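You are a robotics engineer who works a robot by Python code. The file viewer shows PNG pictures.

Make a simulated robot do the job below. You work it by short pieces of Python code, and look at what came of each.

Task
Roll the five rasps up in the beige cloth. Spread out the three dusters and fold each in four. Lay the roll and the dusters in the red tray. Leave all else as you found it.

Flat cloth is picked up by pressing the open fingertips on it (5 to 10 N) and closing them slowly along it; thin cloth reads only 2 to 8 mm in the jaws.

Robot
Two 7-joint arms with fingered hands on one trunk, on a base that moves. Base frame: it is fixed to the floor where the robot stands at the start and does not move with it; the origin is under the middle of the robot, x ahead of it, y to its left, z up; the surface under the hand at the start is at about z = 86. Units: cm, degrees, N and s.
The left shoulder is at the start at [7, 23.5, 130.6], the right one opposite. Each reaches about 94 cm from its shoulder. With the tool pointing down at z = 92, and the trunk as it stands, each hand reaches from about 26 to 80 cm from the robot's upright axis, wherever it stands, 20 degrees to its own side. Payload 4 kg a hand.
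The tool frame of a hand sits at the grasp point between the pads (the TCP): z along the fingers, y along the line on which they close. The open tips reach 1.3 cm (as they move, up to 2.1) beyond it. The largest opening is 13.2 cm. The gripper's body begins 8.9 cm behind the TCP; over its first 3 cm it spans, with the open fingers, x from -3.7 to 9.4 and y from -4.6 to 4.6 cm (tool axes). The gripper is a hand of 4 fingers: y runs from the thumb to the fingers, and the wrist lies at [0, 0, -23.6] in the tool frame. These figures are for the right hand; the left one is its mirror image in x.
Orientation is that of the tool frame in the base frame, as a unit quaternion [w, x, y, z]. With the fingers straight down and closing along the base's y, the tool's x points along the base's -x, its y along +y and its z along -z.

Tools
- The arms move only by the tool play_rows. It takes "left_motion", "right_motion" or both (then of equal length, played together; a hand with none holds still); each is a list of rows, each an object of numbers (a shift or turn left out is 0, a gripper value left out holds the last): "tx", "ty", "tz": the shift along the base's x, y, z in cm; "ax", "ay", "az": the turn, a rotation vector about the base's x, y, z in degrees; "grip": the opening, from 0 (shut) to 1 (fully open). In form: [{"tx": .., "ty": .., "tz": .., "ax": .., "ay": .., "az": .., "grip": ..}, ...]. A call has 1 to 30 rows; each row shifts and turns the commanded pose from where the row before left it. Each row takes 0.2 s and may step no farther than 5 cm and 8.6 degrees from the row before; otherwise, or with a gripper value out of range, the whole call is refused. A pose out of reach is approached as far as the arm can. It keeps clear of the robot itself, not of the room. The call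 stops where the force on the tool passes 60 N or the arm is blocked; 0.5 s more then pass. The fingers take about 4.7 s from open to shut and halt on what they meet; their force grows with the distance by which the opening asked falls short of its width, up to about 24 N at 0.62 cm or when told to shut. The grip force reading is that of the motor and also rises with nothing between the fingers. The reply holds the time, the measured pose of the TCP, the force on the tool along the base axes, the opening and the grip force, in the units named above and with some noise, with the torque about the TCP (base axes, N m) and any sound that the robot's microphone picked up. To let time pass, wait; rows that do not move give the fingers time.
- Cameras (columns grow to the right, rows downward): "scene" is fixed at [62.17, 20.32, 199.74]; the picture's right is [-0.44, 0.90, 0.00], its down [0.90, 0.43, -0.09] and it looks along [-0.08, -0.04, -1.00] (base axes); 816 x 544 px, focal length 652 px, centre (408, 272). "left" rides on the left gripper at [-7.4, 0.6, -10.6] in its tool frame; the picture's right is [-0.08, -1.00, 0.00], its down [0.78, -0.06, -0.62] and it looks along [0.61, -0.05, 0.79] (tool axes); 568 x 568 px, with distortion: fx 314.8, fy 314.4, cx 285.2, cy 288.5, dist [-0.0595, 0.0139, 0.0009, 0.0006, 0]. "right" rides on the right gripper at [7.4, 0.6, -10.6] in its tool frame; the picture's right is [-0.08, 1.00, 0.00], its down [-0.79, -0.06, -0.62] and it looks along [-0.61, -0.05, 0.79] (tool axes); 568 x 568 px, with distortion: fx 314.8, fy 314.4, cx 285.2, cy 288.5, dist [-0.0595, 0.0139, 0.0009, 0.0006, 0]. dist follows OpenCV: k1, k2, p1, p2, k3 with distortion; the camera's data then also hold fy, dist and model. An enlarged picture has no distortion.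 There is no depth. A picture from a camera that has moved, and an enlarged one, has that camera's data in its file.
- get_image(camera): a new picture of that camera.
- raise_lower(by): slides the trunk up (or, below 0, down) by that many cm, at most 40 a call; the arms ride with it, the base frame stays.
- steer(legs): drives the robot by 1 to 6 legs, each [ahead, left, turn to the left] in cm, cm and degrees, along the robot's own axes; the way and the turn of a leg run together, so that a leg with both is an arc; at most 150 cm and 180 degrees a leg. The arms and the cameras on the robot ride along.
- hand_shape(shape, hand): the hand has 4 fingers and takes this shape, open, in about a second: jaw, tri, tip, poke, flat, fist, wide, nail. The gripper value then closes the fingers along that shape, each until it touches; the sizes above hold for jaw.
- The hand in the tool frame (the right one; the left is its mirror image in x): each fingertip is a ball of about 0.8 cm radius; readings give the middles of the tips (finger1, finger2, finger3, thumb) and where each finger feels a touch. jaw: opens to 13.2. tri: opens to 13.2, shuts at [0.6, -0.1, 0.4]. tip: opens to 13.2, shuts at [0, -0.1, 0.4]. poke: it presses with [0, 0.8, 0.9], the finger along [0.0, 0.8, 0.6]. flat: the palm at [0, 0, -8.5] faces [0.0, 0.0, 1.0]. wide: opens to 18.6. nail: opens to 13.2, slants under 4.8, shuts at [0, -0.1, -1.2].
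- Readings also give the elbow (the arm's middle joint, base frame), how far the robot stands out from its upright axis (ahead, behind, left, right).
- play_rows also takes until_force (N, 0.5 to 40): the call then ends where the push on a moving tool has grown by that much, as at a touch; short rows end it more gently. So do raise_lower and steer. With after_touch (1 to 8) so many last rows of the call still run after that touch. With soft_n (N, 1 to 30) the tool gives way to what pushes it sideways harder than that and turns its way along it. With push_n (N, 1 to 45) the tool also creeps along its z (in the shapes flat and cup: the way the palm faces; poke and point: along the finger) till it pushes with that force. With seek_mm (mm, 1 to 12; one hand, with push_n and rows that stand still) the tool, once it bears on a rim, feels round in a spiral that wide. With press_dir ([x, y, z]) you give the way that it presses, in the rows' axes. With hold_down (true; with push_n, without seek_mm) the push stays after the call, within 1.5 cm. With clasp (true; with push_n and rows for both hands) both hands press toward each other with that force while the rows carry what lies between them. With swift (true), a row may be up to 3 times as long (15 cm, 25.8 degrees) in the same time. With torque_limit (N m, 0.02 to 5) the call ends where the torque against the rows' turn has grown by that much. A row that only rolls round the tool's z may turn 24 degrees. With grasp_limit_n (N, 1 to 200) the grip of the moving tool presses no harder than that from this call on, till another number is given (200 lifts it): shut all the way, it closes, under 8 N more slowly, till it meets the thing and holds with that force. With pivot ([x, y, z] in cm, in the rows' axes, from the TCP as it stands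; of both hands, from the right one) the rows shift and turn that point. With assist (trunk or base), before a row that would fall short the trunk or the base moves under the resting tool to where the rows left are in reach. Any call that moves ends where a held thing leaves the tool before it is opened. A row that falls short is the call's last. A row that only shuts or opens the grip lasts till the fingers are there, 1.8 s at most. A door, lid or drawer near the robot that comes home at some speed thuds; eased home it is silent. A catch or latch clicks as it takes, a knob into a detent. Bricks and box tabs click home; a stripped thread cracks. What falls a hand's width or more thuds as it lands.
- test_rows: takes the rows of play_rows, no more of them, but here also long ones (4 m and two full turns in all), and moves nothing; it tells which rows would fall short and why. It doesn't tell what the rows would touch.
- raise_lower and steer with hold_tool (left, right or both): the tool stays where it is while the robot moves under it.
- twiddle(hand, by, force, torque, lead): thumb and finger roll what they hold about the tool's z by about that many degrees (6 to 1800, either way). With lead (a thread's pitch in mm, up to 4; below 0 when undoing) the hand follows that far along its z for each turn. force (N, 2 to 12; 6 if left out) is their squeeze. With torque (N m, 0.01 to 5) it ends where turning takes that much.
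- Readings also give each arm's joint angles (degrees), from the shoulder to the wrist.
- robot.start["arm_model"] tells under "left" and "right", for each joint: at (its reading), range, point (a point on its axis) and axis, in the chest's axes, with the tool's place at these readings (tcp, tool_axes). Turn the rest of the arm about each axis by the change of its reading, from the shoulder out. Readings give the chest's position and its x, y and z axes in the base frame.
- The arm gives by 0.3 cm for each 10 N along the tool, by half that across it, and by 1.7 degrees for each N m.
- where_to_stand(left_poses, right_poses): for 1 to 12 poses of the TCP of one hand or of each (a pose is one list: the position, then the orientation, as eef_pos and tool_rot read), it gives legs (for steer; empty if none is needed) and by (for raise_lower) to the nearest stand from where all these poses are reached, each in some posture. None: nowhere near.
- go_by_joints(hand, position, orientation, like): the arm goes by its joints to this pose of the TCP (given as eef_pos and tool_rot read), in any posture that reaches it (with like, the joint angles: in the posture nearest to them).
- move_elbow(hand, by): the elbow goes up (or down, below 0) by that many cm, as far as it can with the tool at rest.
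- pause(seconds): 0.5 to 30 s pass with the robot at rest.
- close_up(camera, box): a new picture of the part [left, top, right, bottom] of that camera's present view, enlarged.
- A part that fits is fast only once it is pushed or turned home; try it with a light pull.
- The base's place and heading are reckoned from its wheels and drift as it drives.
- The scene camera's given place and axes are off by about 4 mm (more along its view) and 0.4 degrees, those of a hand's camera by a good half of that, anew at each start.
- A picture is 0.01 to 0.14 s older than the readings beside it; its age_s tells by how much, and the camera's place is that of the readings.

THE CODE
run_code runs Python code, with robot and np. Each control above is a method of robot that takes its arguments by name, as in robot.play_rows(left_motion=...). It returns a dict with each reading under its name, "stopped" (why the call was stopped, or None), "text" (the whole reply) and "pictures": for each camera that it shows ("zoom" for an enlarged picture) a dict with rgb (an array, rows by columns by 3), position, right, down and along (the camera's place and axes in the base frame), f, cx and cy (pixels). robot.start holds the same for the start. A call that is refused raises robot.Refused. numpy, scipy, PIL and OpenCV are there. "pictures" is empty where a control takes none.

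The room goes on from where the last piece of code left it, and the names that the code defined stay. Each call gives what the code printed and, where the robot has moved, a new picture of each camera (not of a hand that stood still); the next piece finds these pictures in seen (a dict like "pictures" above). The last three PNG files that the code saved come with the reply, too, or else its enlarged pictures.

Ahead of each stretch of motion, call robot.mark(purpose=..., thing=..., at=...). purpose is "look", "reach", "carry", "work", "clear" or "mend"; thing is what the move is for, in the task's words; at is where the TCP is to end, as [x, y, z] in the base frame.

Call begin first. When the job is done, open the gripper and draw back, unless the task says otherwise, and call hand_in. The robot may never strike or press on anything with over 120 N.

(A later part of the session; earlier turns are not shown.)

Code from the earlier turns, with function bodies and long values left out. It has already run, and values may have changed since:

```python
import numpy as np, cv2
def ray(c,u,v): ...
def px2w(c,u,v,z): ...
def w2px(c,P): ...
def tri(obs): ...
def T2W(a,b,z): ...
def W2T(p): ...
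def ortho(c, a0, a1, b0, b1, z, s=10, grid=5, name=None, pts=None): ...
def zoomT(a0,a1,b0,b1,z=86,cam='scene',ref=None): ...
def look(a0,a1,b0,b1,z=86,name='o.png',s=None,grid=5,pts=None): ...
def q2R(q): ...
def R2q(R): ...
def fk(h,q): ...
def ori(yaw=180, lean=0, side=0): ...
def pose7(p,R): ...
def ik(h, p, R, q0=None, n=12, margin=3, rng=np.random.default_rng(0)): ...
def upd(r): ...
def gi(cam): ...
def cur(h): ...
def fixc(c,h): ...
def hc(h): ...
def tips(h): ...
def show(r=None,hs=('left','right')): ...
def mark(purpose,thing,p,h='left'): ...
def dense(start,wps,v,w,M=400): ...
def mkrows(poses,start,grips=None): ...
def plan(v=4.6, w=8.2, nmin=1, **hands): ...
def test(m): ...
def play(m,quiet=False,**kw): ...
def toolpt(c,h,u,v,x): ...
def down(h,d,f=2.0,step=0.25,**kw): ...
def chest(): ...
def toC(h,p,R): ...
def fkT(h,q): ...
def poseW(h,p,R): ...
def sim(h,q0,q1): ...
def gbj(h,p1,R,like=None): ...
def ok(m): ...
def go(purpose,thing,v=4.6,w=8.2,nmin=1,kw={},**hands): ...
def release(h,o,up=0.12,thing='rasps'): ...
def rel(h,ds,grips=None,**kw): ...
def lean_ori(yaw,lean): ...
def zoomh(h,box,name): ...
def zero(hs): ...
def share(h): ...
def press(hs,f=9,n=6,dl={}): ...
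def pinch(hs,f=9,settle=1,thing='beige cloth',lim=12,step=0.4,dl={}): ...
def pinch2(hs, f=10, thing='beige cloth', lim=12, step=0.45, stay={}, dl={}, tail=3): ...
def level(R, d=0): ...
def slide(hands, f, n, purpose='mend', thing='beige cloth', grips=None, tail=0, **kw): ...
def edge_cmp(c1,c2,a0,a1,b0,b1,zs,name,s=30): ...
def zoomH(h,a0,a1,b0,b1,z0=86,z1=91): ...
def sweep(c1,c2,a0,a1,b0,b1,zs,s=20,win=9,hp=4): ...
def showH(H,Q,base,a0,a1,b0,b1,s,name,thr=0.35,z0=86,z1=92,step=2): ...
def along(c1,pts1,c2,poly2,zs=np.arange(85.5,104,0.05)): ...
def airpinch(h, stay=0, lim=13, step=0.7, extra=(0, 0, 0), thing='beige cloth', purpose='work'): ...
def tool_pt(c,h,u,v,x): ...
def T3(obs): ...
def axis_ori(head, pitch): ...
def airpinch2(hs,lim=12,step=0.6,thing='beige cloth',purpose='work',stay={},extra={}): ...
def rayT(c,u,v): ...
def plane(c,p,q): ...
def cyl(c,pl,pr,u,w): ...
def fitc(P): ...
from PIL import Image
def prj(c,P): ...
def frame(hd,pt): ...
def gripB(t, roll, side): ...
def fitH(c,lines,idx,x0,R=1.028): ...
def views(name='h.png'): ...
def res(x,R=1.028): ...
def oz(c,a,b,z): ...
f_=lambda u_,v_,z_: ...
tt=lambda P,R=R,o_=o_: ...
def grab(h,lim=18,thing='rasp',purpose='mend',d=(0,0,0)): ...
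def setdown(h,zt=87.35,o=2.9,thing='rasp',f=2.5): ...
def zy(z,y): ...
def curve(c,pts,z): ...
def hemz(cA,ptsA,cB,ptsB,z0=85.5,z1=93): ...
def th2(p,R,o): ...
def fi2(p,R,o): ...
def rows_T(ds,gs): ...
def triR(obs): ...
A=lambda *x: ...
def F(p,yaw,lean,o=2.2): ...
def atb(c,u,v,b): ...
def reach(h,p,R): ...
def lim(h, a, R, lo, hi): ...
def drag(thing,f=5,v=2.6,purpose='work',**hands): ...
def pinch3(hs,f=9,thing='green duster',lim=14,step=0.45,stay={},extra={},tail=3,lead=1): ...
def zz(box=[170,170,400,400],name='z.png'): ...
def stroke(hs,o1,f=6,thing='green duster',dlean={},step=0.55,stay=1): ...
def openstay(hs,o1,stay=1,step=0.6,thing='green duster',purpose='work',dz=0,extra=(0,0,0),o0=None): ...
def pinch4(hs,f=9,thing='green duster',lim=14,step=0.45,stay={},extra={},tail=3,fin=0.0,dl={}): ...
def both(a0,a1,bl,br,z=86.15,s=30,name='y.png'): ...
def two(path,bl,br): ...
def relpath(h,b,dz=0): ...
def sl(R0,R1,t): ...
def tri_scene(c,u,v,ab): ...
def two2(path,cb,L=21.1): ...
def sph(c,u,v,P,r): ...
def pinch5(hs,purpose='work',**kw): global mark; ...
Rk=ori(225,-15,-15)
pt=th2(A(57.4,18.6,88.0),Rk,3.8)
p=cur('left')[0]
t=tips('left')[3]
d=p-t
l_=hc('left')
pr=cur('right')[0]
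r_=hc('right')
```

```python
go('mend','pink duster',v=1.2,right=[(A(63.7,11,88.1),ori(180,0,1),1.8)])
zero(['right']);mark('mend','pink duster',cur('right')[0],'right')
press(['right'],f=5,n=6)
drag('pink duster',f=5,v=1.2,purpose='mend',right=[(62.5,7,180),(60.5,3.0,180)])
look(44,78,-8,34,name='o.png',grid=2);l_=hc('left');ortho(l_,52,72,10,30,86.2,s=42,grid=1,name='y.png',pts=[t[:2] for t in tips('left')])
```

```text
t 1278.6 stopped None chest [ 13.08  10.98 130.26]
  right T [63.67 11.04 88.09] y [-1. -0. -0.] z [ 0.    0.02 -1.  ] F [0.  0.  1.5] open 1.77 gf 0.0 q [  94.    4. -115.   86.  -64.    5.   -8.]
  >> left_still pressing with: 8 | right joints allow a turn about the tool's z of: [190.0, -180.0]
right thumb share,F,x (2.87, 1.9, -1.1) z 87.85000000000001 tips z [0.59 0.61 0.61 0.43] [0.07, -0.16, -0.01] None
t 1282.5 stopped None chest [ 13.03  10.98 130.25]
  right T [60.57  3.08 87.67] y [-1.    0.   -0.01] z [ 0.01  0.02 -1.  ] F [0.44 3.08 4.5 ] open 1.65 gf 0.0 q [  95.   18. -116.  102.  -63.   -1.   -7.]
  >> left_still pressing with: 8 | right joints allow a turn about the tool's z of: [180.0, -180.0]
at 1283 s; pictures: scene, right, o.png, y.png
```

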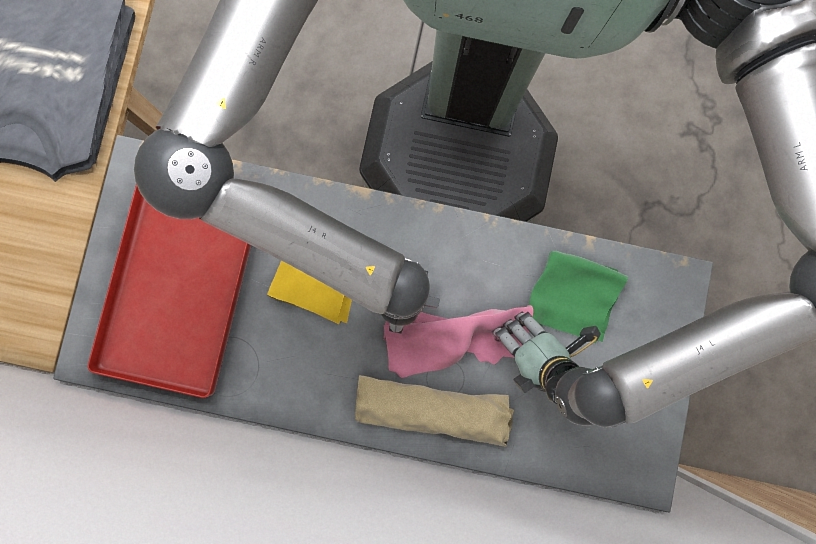

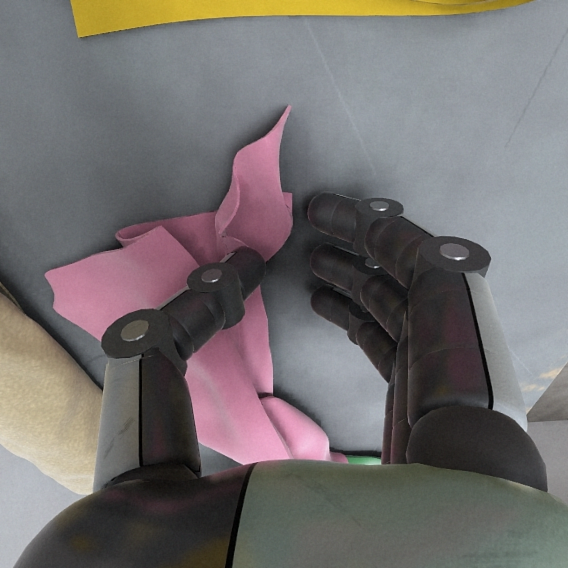

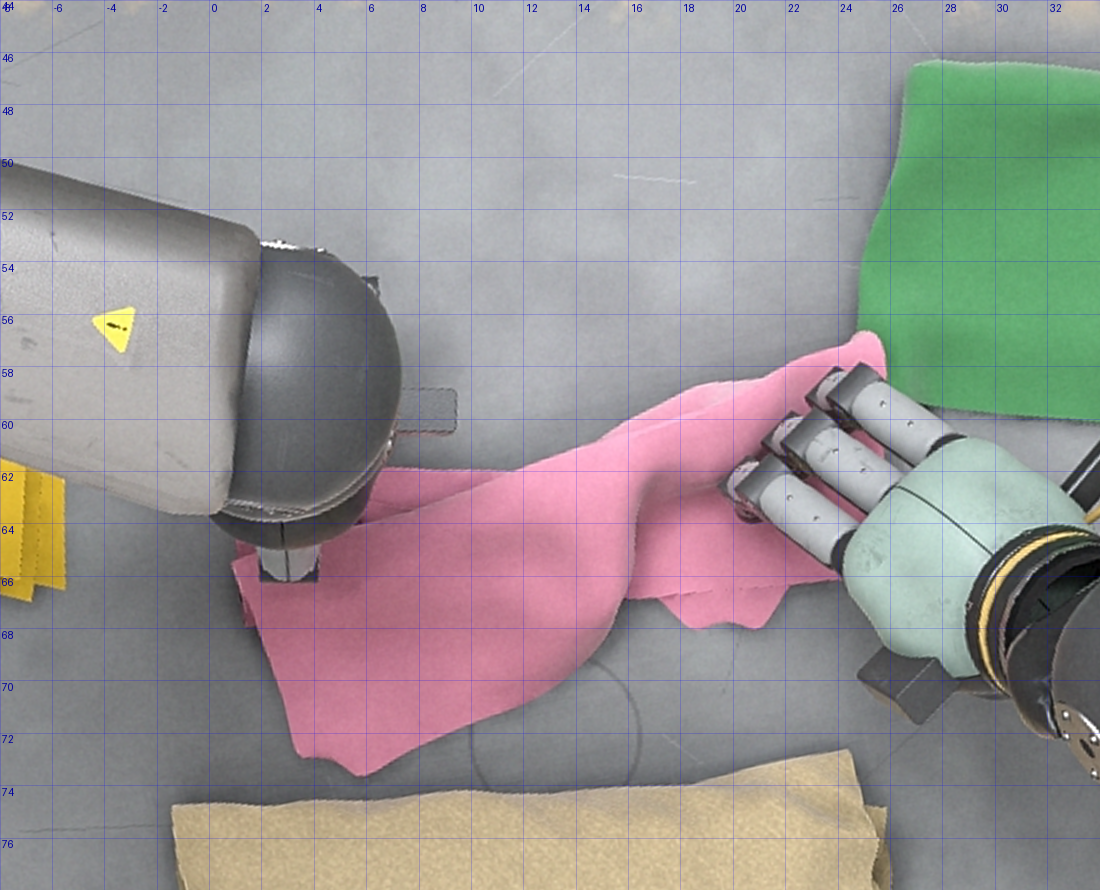

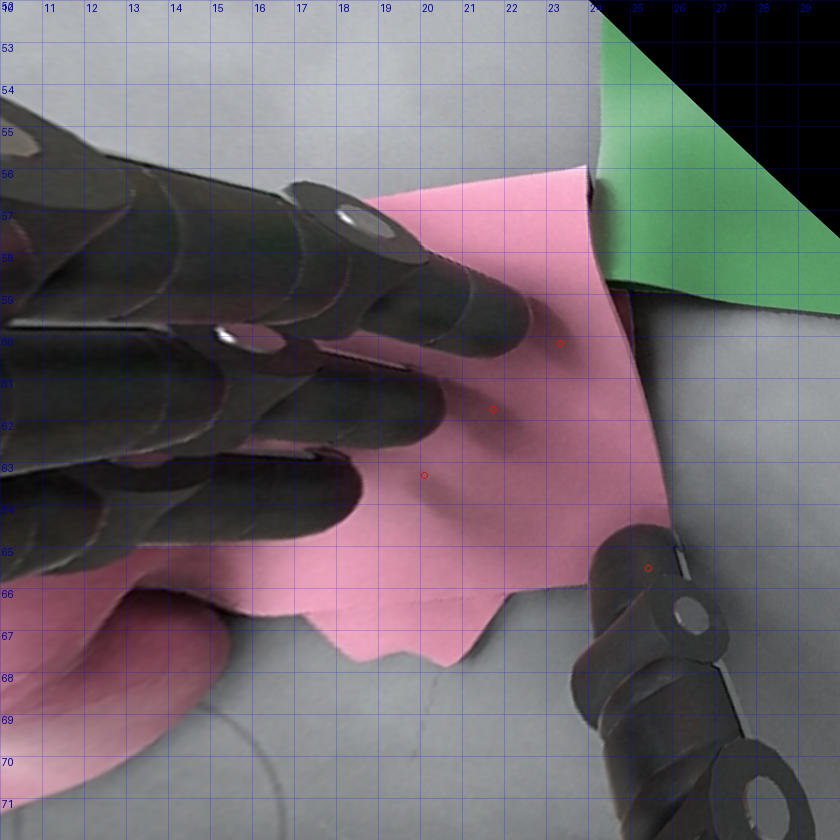

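```python
rz=zoomh('right',(30,80,350,400),'z.png');Image.fromarray(rz['rgb']).resize((1000,1000),Image.LANCZOS).save('z.png')
r_=hc('right');ortho(r_,54,76,-8,16,86.3,s=42,grid=1,name='y.png',pts=[t[:2] for t in tips('right')]);print(tips('right'))
lz=zoomh('left',(0,300,230,530),'x.png')
```

```text
[[58.87  0.8  87.02]
 [58.83  3.05 87.05]
 [58.88  5.36 87.1 ]
 [62.49  3.08 87.25]]
at 1283 s; pictures: z.png, y.png, x.png
```

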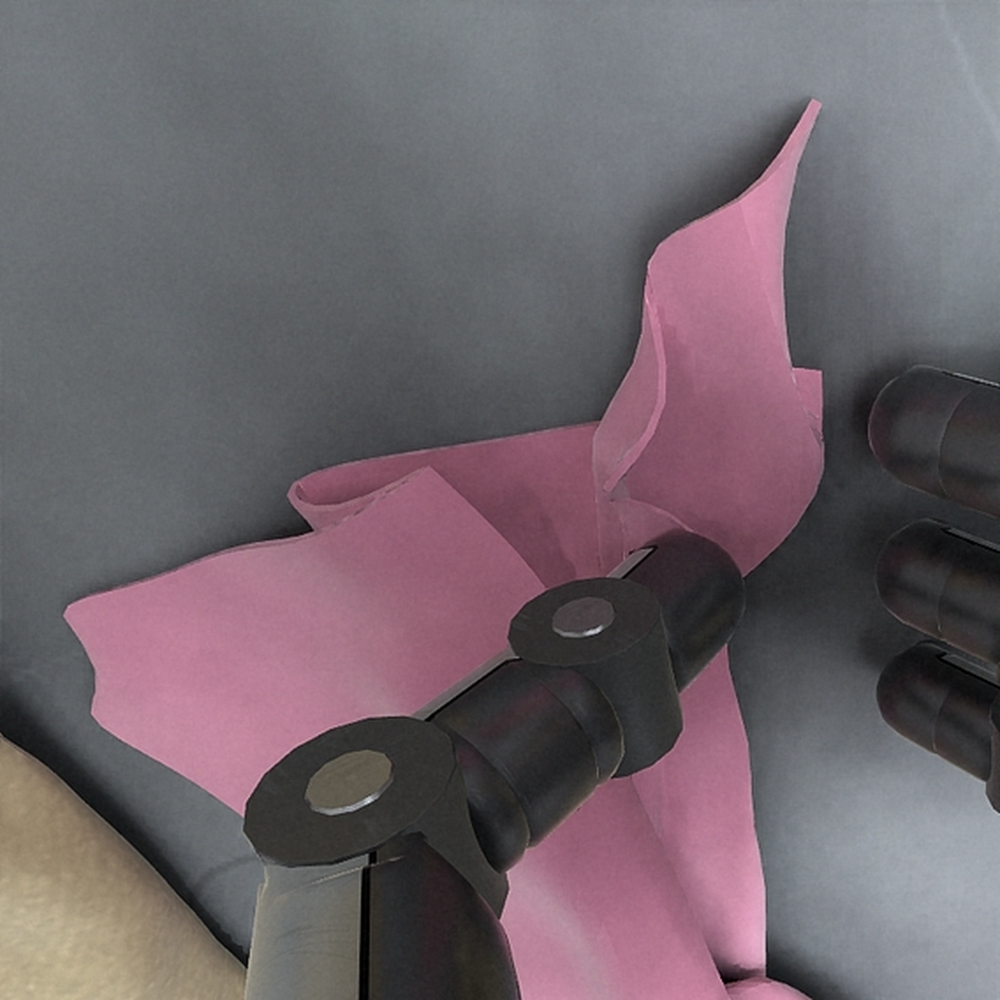

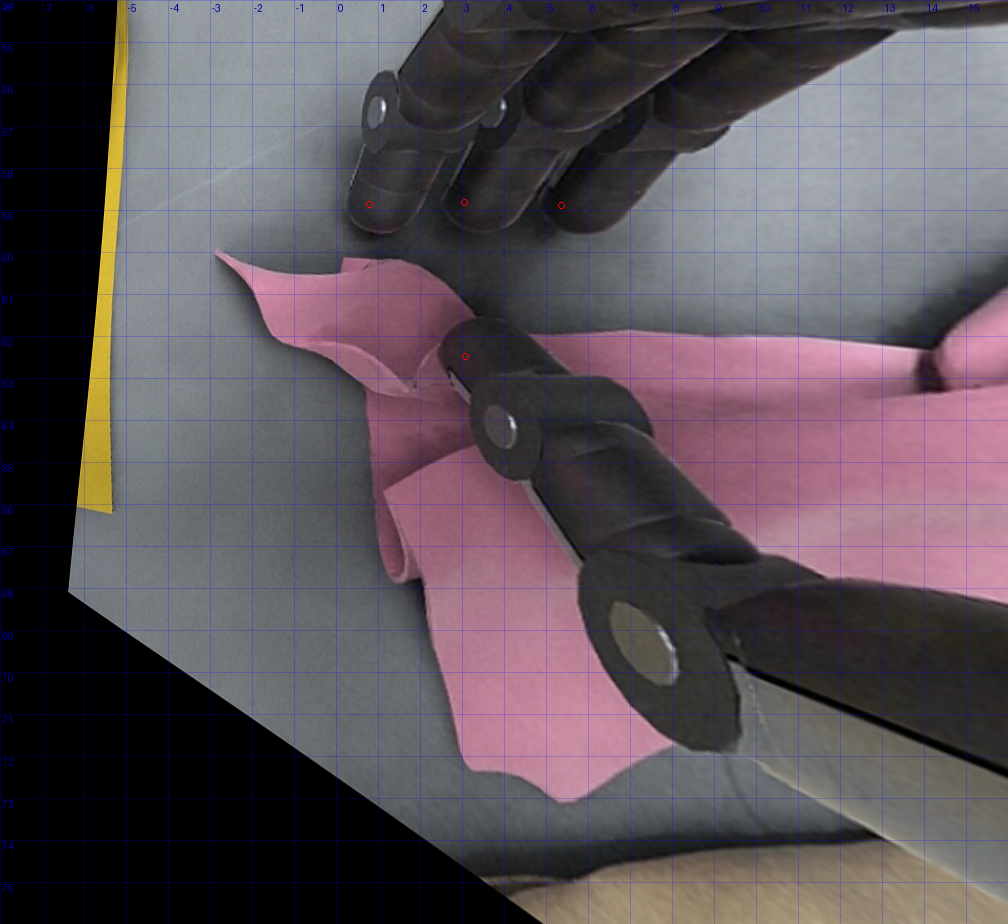

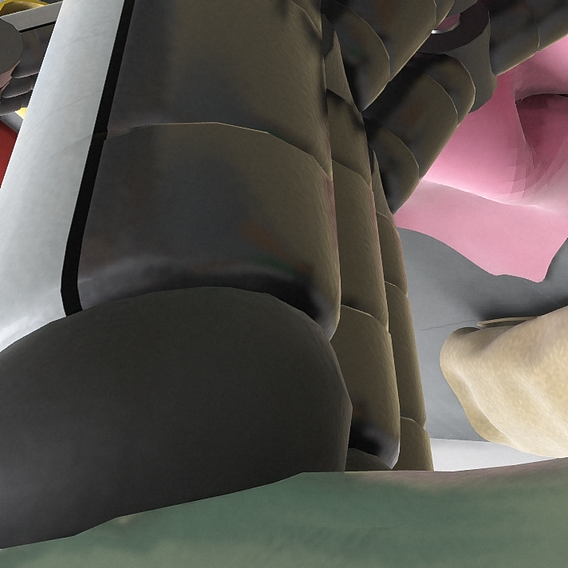

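```python
go('mend','pink duster',v=1.2,right=[(A(60.9,2.6,89.0),ori(180),4.2),(A(61.2,0.3,89.4),ori(180),4.2),(A(61.2,-0.9,88.3),ori(180),4.2)])
print(tips('right'))
r2=hc('right');ortho(r2,54,72,-8,12,86.6,s=50,grid=1,name='y.png',pts=[t[:2] for t in tips('right')]);rz=zoomh('right',(150,130,420,400),'z.png')
```

```text
t 1284.4 stopped None chest [ 13.08  10.93 130.26]
  right T [61.12 -1.02 88.12] y [-1. -0.  0.] z [-0. -0. -1.] F [-0.61  0.46  0.7 ] open 4.2 gf 0.1 q [  96.   23. -117.  103.  -64.   -0.  -11.]
  >> left_still pressing with: 8 | right joints allow a turn about the tool's z of: [190.0, -170.0]
[[58.28 -3.31 87.57]
 [58.25 -1.05 87.52]
 [58.26  1.25 87.48]
 [64.23 -1.01 87.79]]
at 1284 s; pictures: scene, right, y.png, z.png
```

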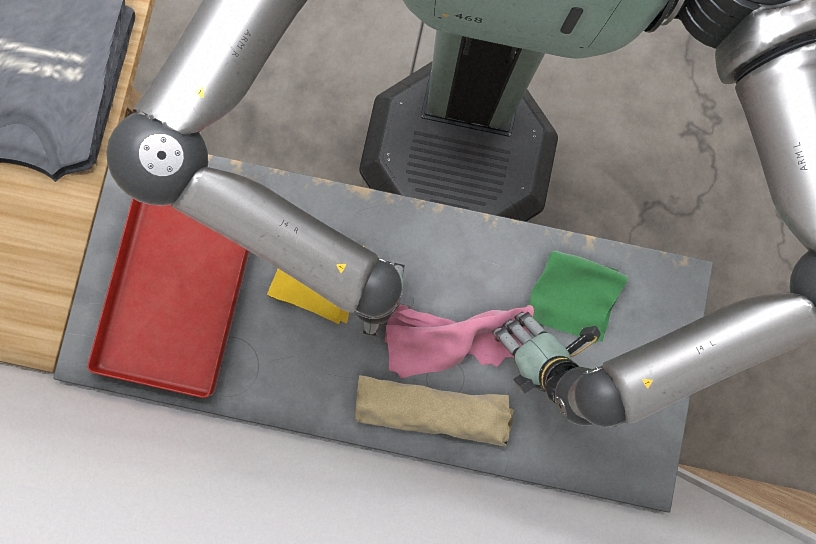

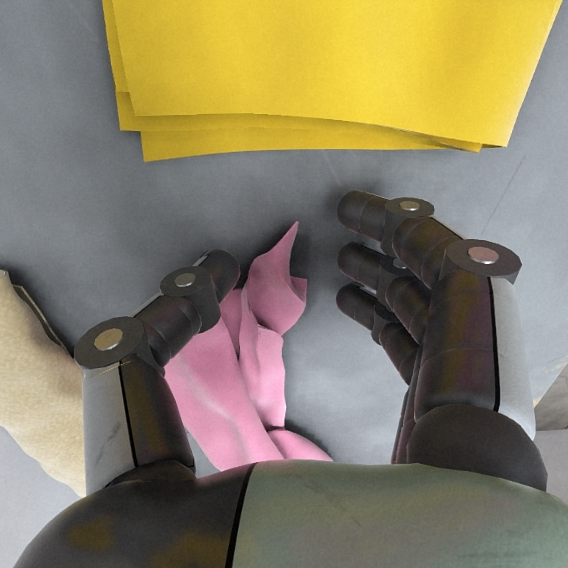

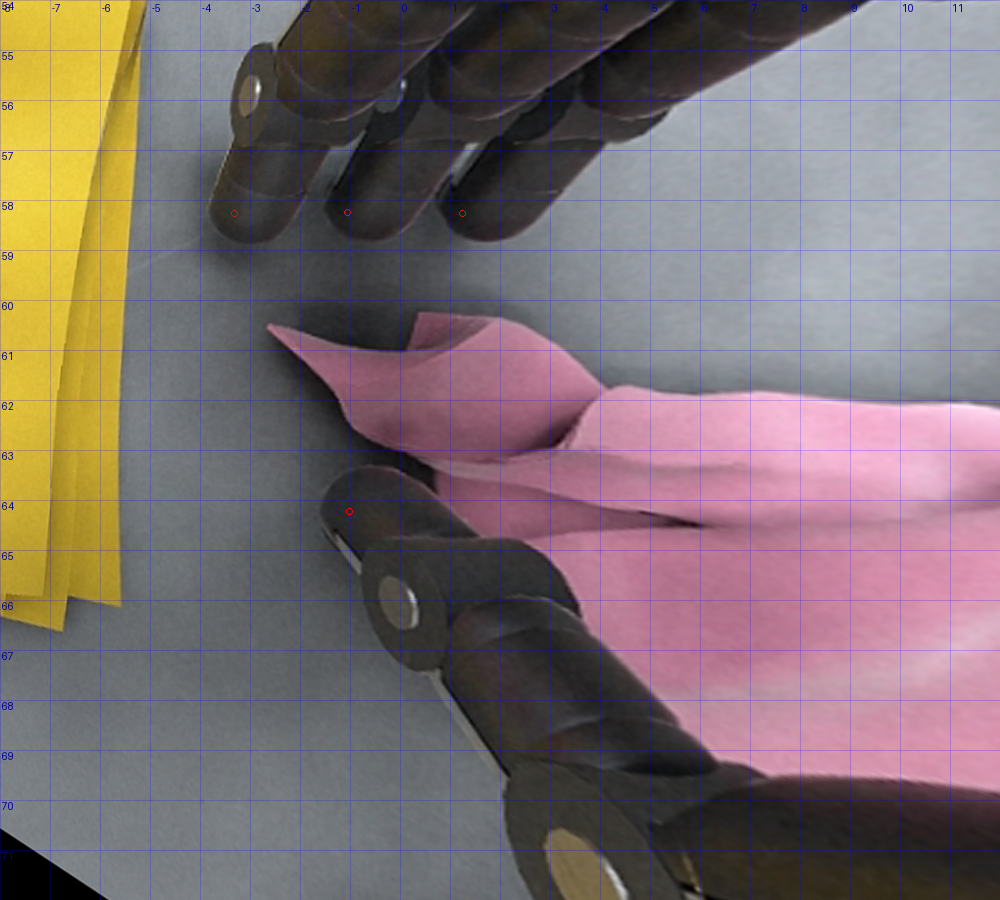

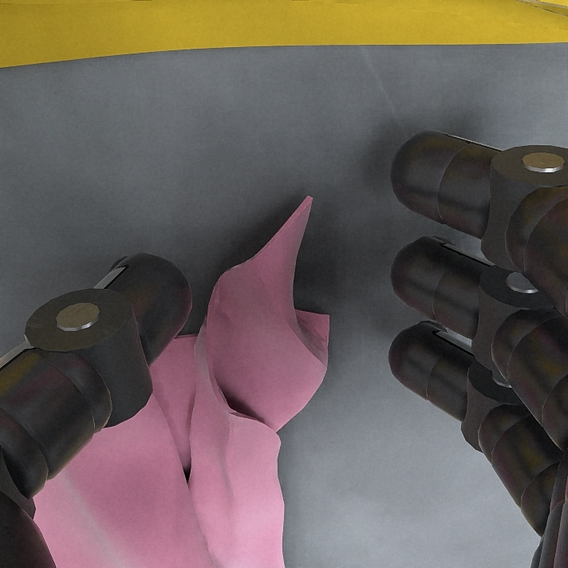

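```python
go('mend','pink duster',v=1.0,right=[(A(61.4,-0.8,87.6),ori(180),4.2)])
airpinch('right',stay=0,lim=14,step=0.7,thing='pink duster',purpose='mend')
print(tips('right'))
rz=zoomh('right',(150,130,420,400),'z.png')
```

```text
t 1285.3 stopped None chest [ 13.08  10.93 130.26]
  right T [61.4  -0.82 87.58] y [-1. -0.  0.] z [-0. -0. -1.] F [-0.75 -0.54  0.4 ] open 4.2 gf 0.1 q [  95.   22. -118.  102.  -64.   -0.  -11.]
  >> left_still pressing with: 8 | right joints allow a turn about the tool's z of: [190.0, -170.0]
t 1289.4 stopped None chest [ 13.06  10.94 130.26]
  right T [61.39 -0.81 87.61] y [-1. -0.  0.] z [-0. -0. -1.] F [-0.65 -0.15  0.8 ] open 0.44 gf 13.8 q [  95.   22. -118.  102.  -64.   -0.  -11.]
  >> left_mean force: [-0.46, -0.23, 8.72] | left_still pressing with: 8 | right_mean force: [-0.71, -0.4, 0.52] | right joints allow a turn about the tool's z of: [190.0, -170.0]
[[2.24, 0.41, 0.24], [-0.05, 1.23, 0.54], [-2.36, 0.47, 0.28], [0.04, -0.57, 0.05]]
[[60.98 -3.05 87.37]
 [60.16 -0.76 87.07]
 [60.92  1.55 87.33]
 [61.96 -0.85 87.56]]
at 1289 s; pictures: scene, right, z.png
```

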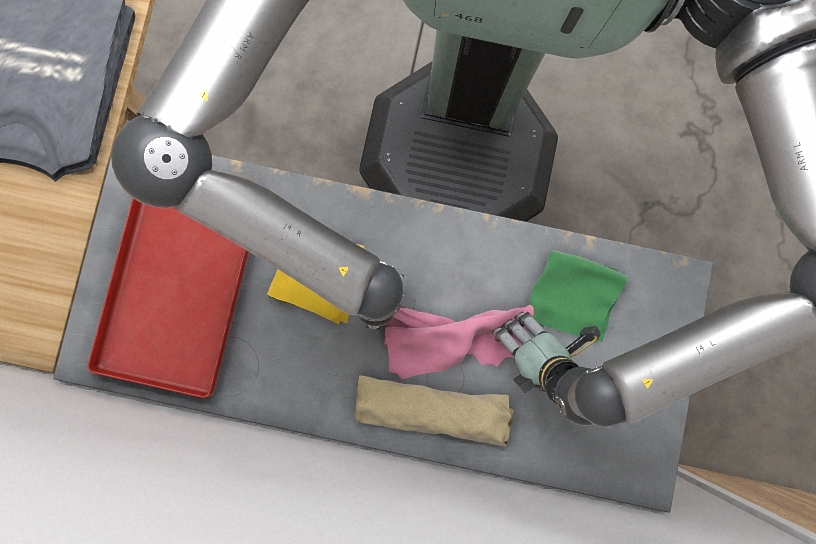

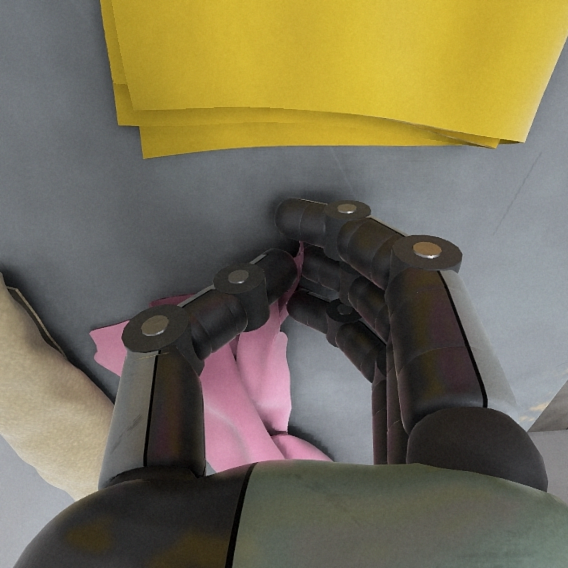

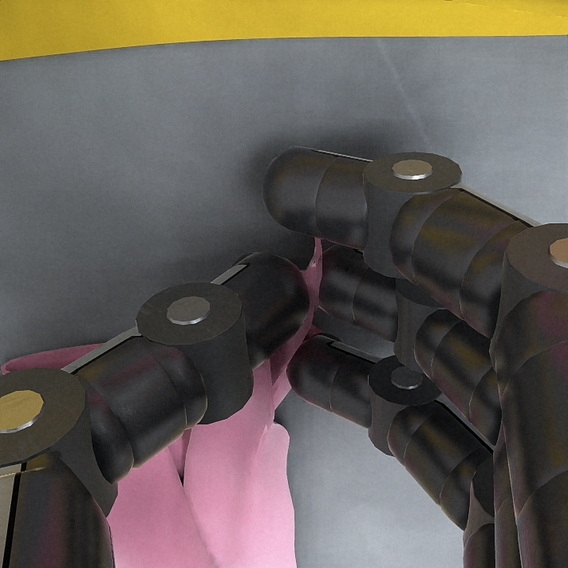

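```python
pl=cur('left')[0];pr=cur('right')[0]
go('mend','pink duster',v=3,right=[(pr+A(0,0.3,2.5),None,None),(A(59.5,2,98),None,None)],left=[(pl+A(0.3,0.5,3),None,None),(A(62,36,97),ori(200,-6,-6),None)])
rz=zoomh('right',(100,100,470,470),'z.png');look(44,78,-8,34,name='o.png',grid=2)
for R_,n in ((ori(180),'down'),(ori(180,30),'lean30'),(ori(225,35),'225/35'),(ori(270,50),'270/50')):
    print(n,[reach('right',A(58,6,z),R_) for z in (110,116,122)])
```

```text
t 1292.2 stopped None chest [ 13.1   10.99 130.27]
  right T [59.48  1.91 97.9 ] y [-1. -0.  0.] z [-0. -0. -1.] F [-0.39  0.09  0.6 ] open 0.0 gf 14.0 q [ 107.   21. -112.  110.  -70.    9.   -2.]
  left T [61.95 35.98 96.59] y [-0.93 -0.33  0.14] z [-0.11 -0.11 -0.99] F [-0.7   0.07  0.2 ] open 3.74 gf 0.0 q [ 112.   46. -126.  106.  -65.   18.  -14.]
  >> left joints allow a turn about the tool's z of: [160.0, -190.0] | right joints allow a turn about the tool's z of: [170.0, -180.0]
down [True, True, True]
lean30 [True, True, True]
225/35 [True, True, True]
270/50 [True, True, True]
at 1292 s; pictures: scene, right, left, z.png, o.png
```

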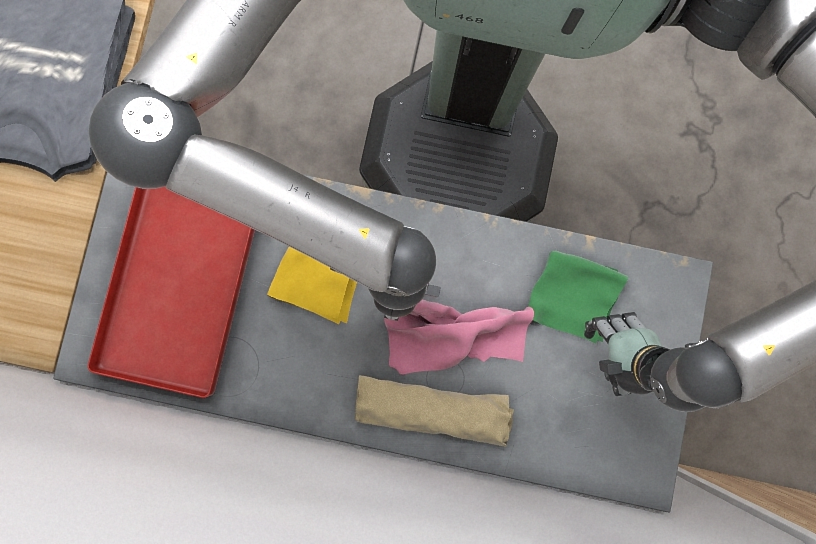

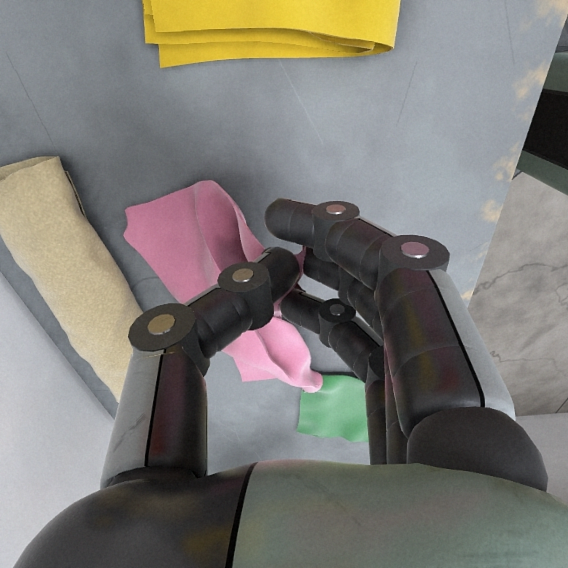

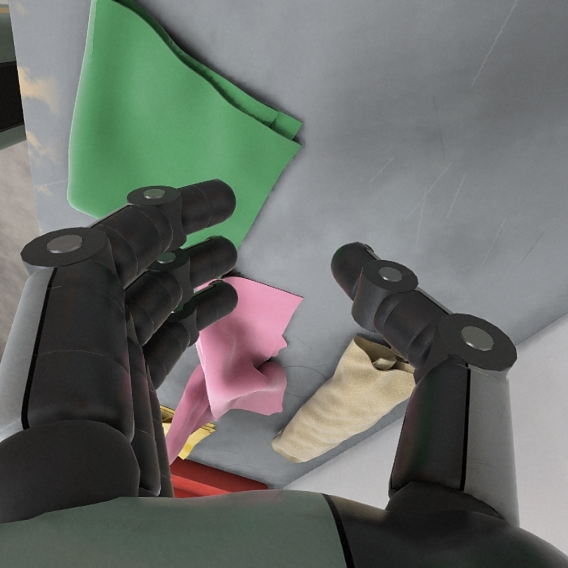

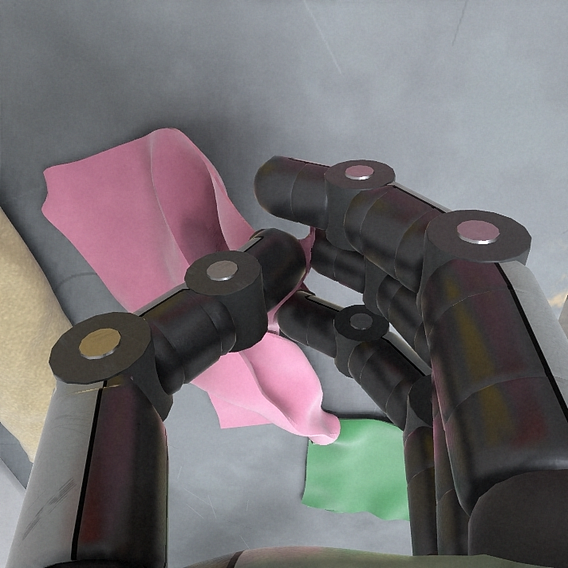

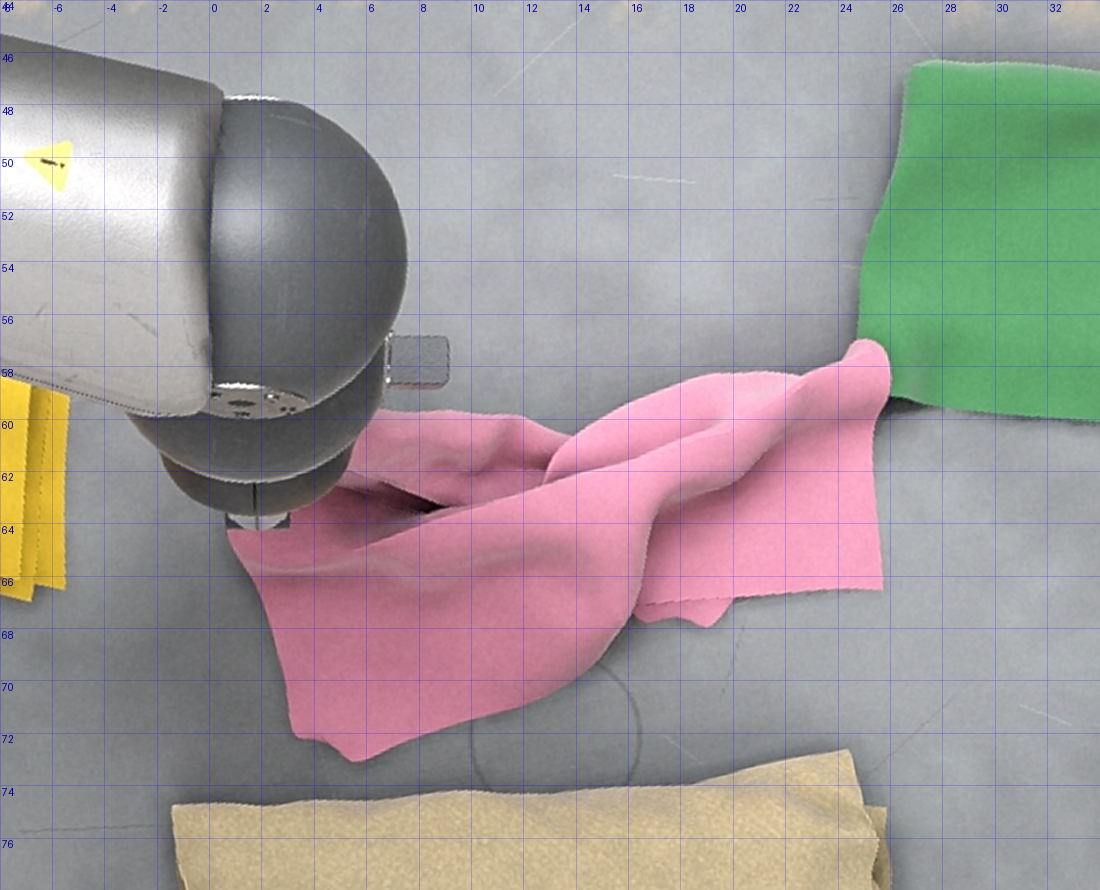

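```python
go('mend','pink duster',v=3,right=[(A(58,2,108),ori(180,8),None),(A(57,6,117),ori(180,15),None),(A(57,8,124),ori(180,20),None)])
views();look(40,78,-12,30,name='o.png',grid=2)
```

```text
t 1295.0 stopped None chest [ 13.05  11.05 130.26]
  right T [ 57.04   8.14 123.97] y [-0.94  0.   -0.34] z [ 0.34  0.   -0.94] F [-0.63 -0.47  0.2 ] open 0.0 gf 13.5 q [ 147.   15. -104.  118.  -68.   29.   15.]
  >> right joints allow a turn about the tool's z of: [160.0, -190.0]
at 1296 s; pictures: scene, right, h.png, o.png
```

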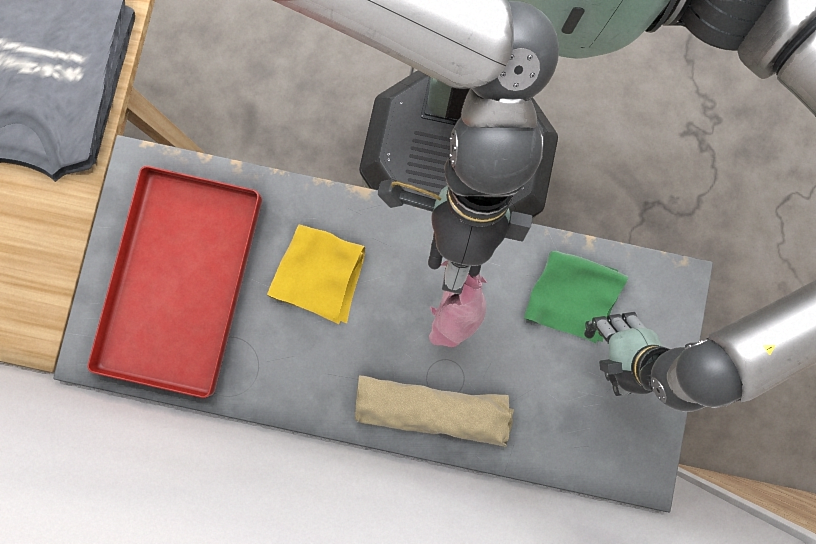

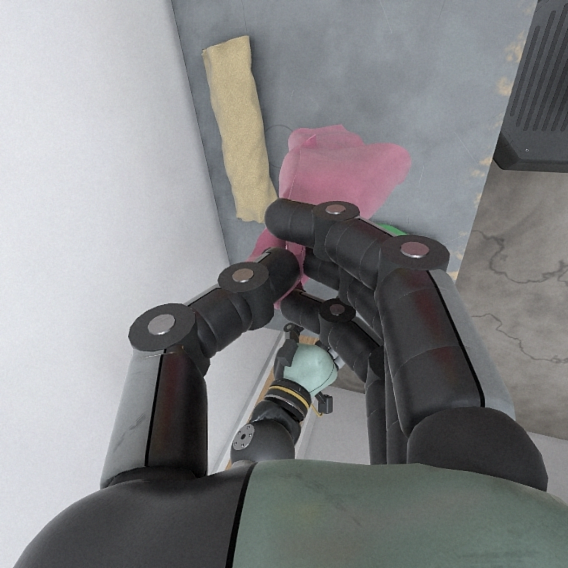

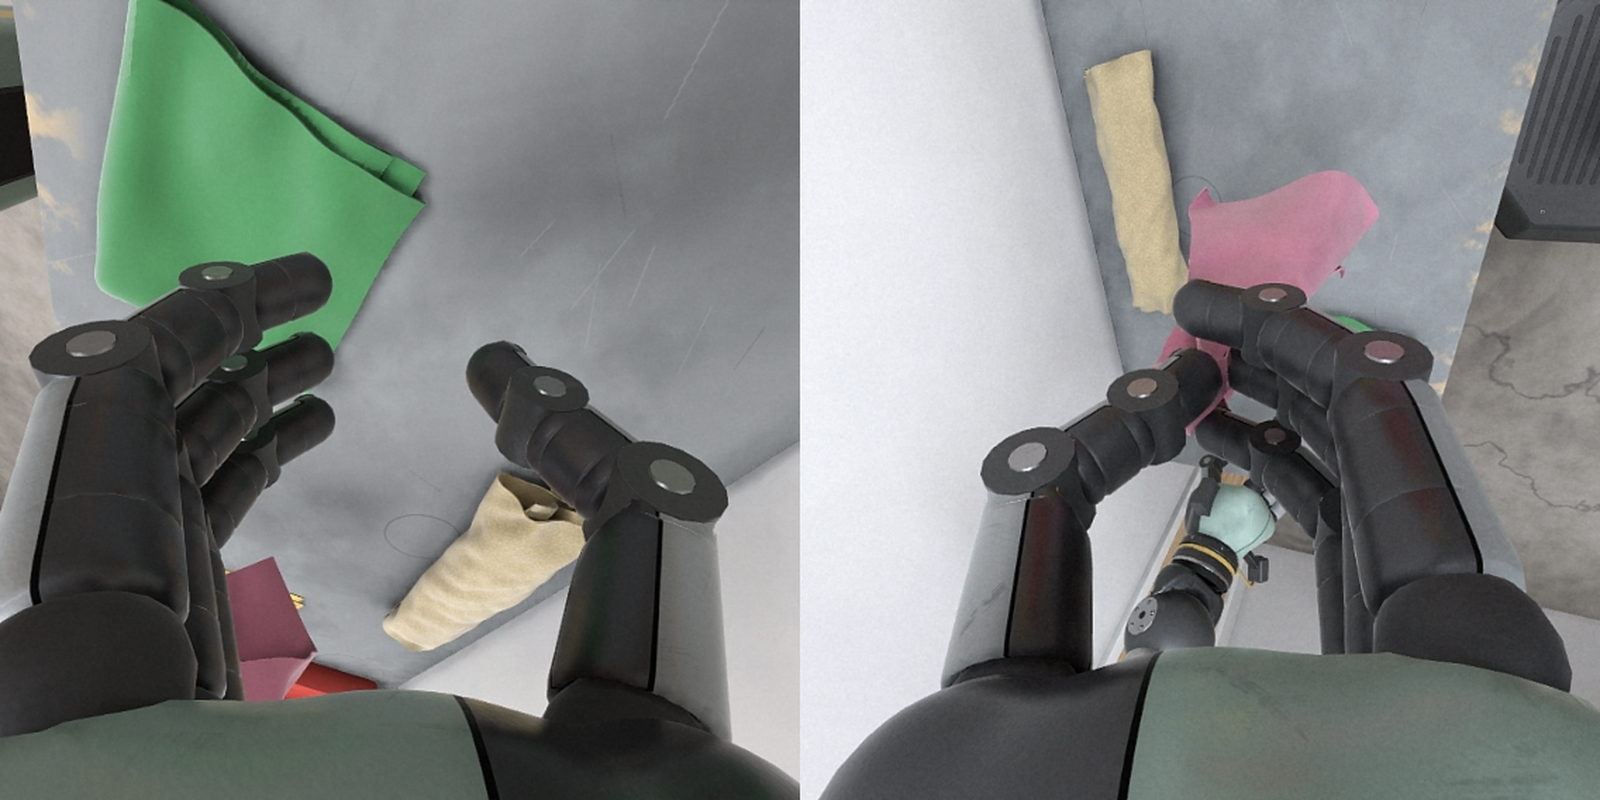

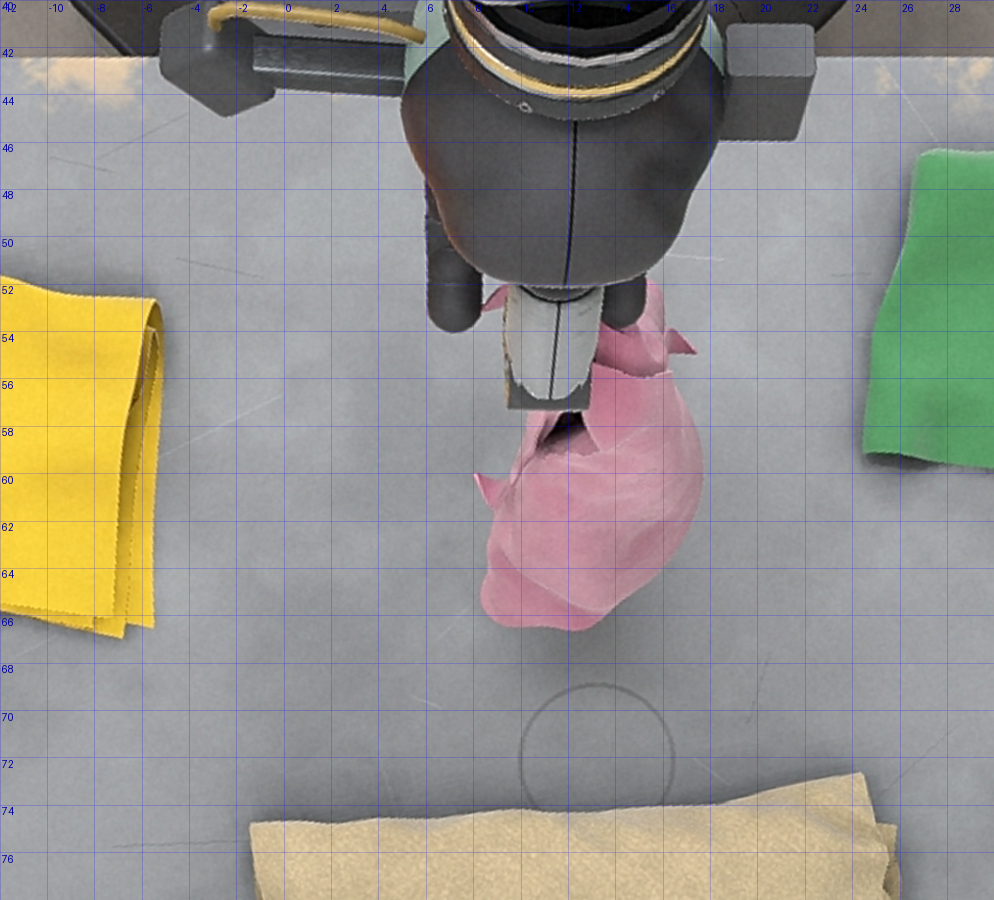

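```python
Rs=ori(180,0,-50);print(reach('left',A(58,30,100),Rs))
go('mend','pink duster',left=[(A(58,30,100),Rs,5.0)])
robot.pause(seconds=1.0)
l_=hc('left');Image.fromarray(np.rot90(l_['rgb'],2)).resize((1100,1100),Image.LANCZOS).save('y.png');look(40,78,-12,30,name='o.png',grid=2)
```

```text
True
t 1301.6 stopped None chest [ 12.93  11.11 130.23]
  left T [ 57.97  30.   100.05] y [-1. -0. -0.] z [ 0.   -0.76 -0.65] F [-0.75 -0.13  0.3 ] open 4.85 gf 0.1 q [ 100.   74. -119.  115.  -38.   32.  -43.]
  >> left joints allow a turn about the tool's z of: [130.0, -210.0]
at 1303 s; pictures: scene, left, y.png, o.png
```

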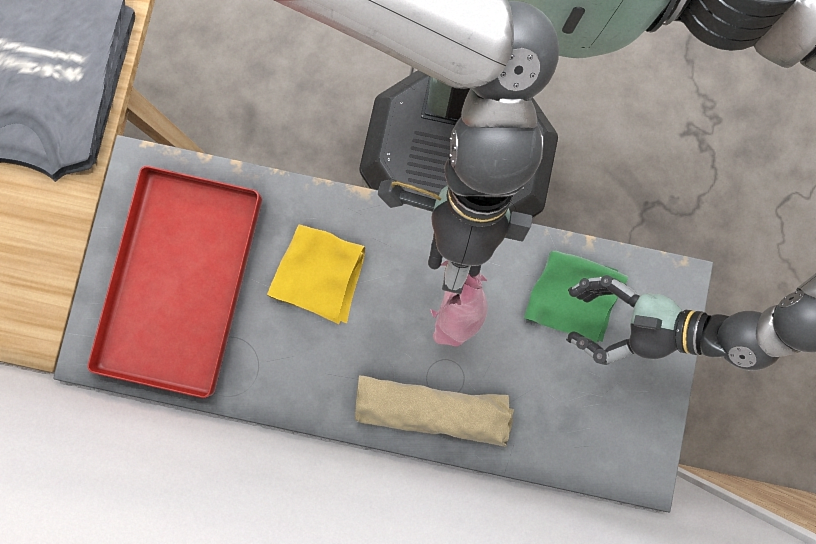

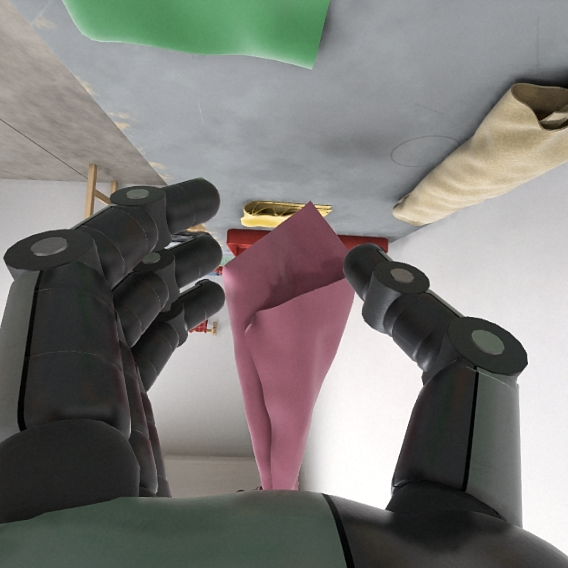

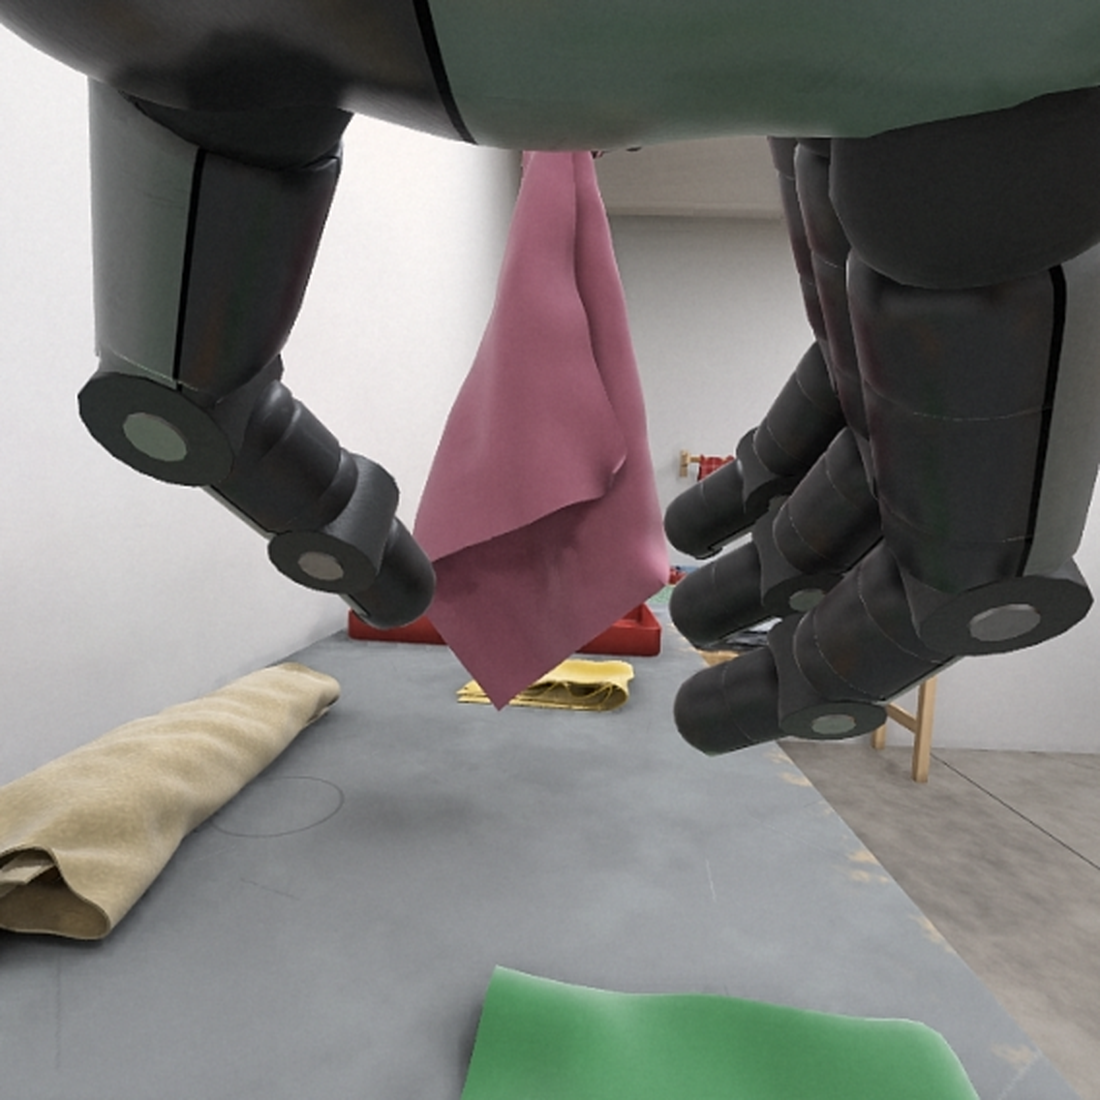

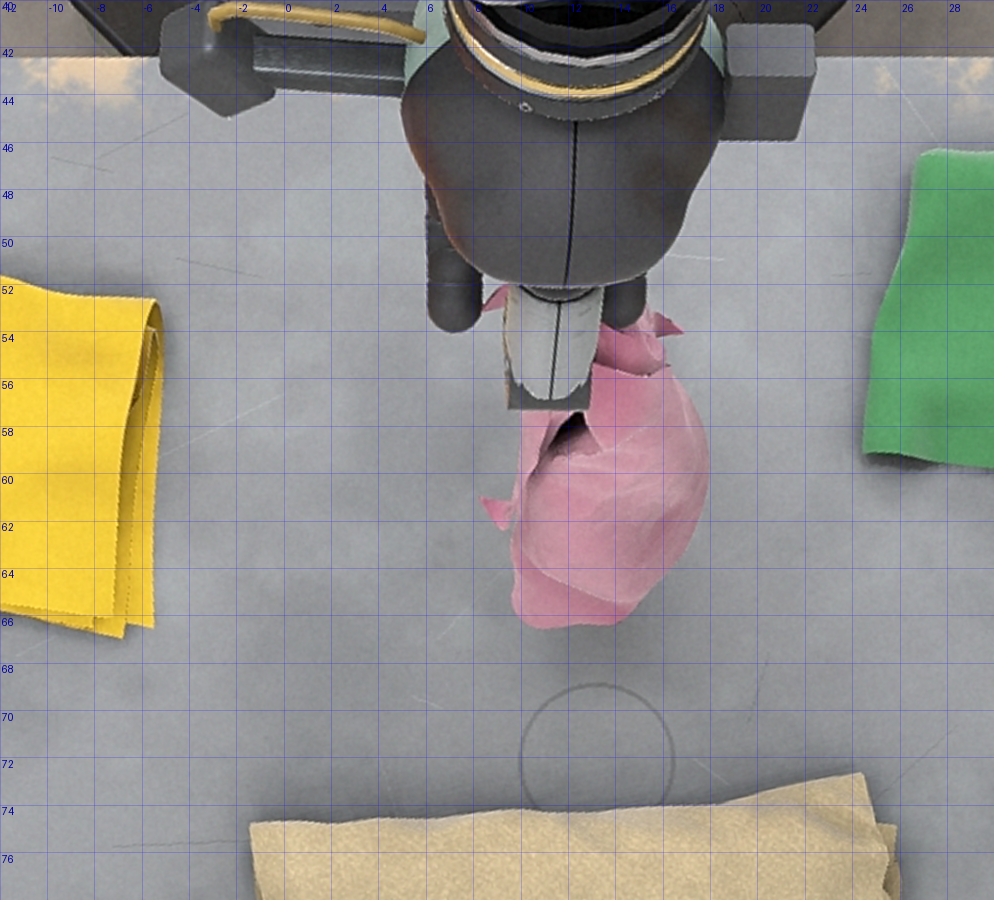

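```python
l_,r_=views('h.png')
c,_=look(40,88,-25,45,name='o.png')
print(cur('left'),cur('right'))
```

```text
(array([ 57.97,  30.  , 100.05]), array([[-0.  , -1.  ,  0.  ],
       [-0.65, -0.  , -0.76],
       [ 0.76, -0.  , -0.65]])) (array([ 57.01,   8.12, 123.99]), array([[ 0.  , -0.94,  0.34],
       [-1.  , -0.  ,  0.  ],
       [-0.  , -0.34, -0.94]]))
at 1303 s; pictures: h.png, o.png
```

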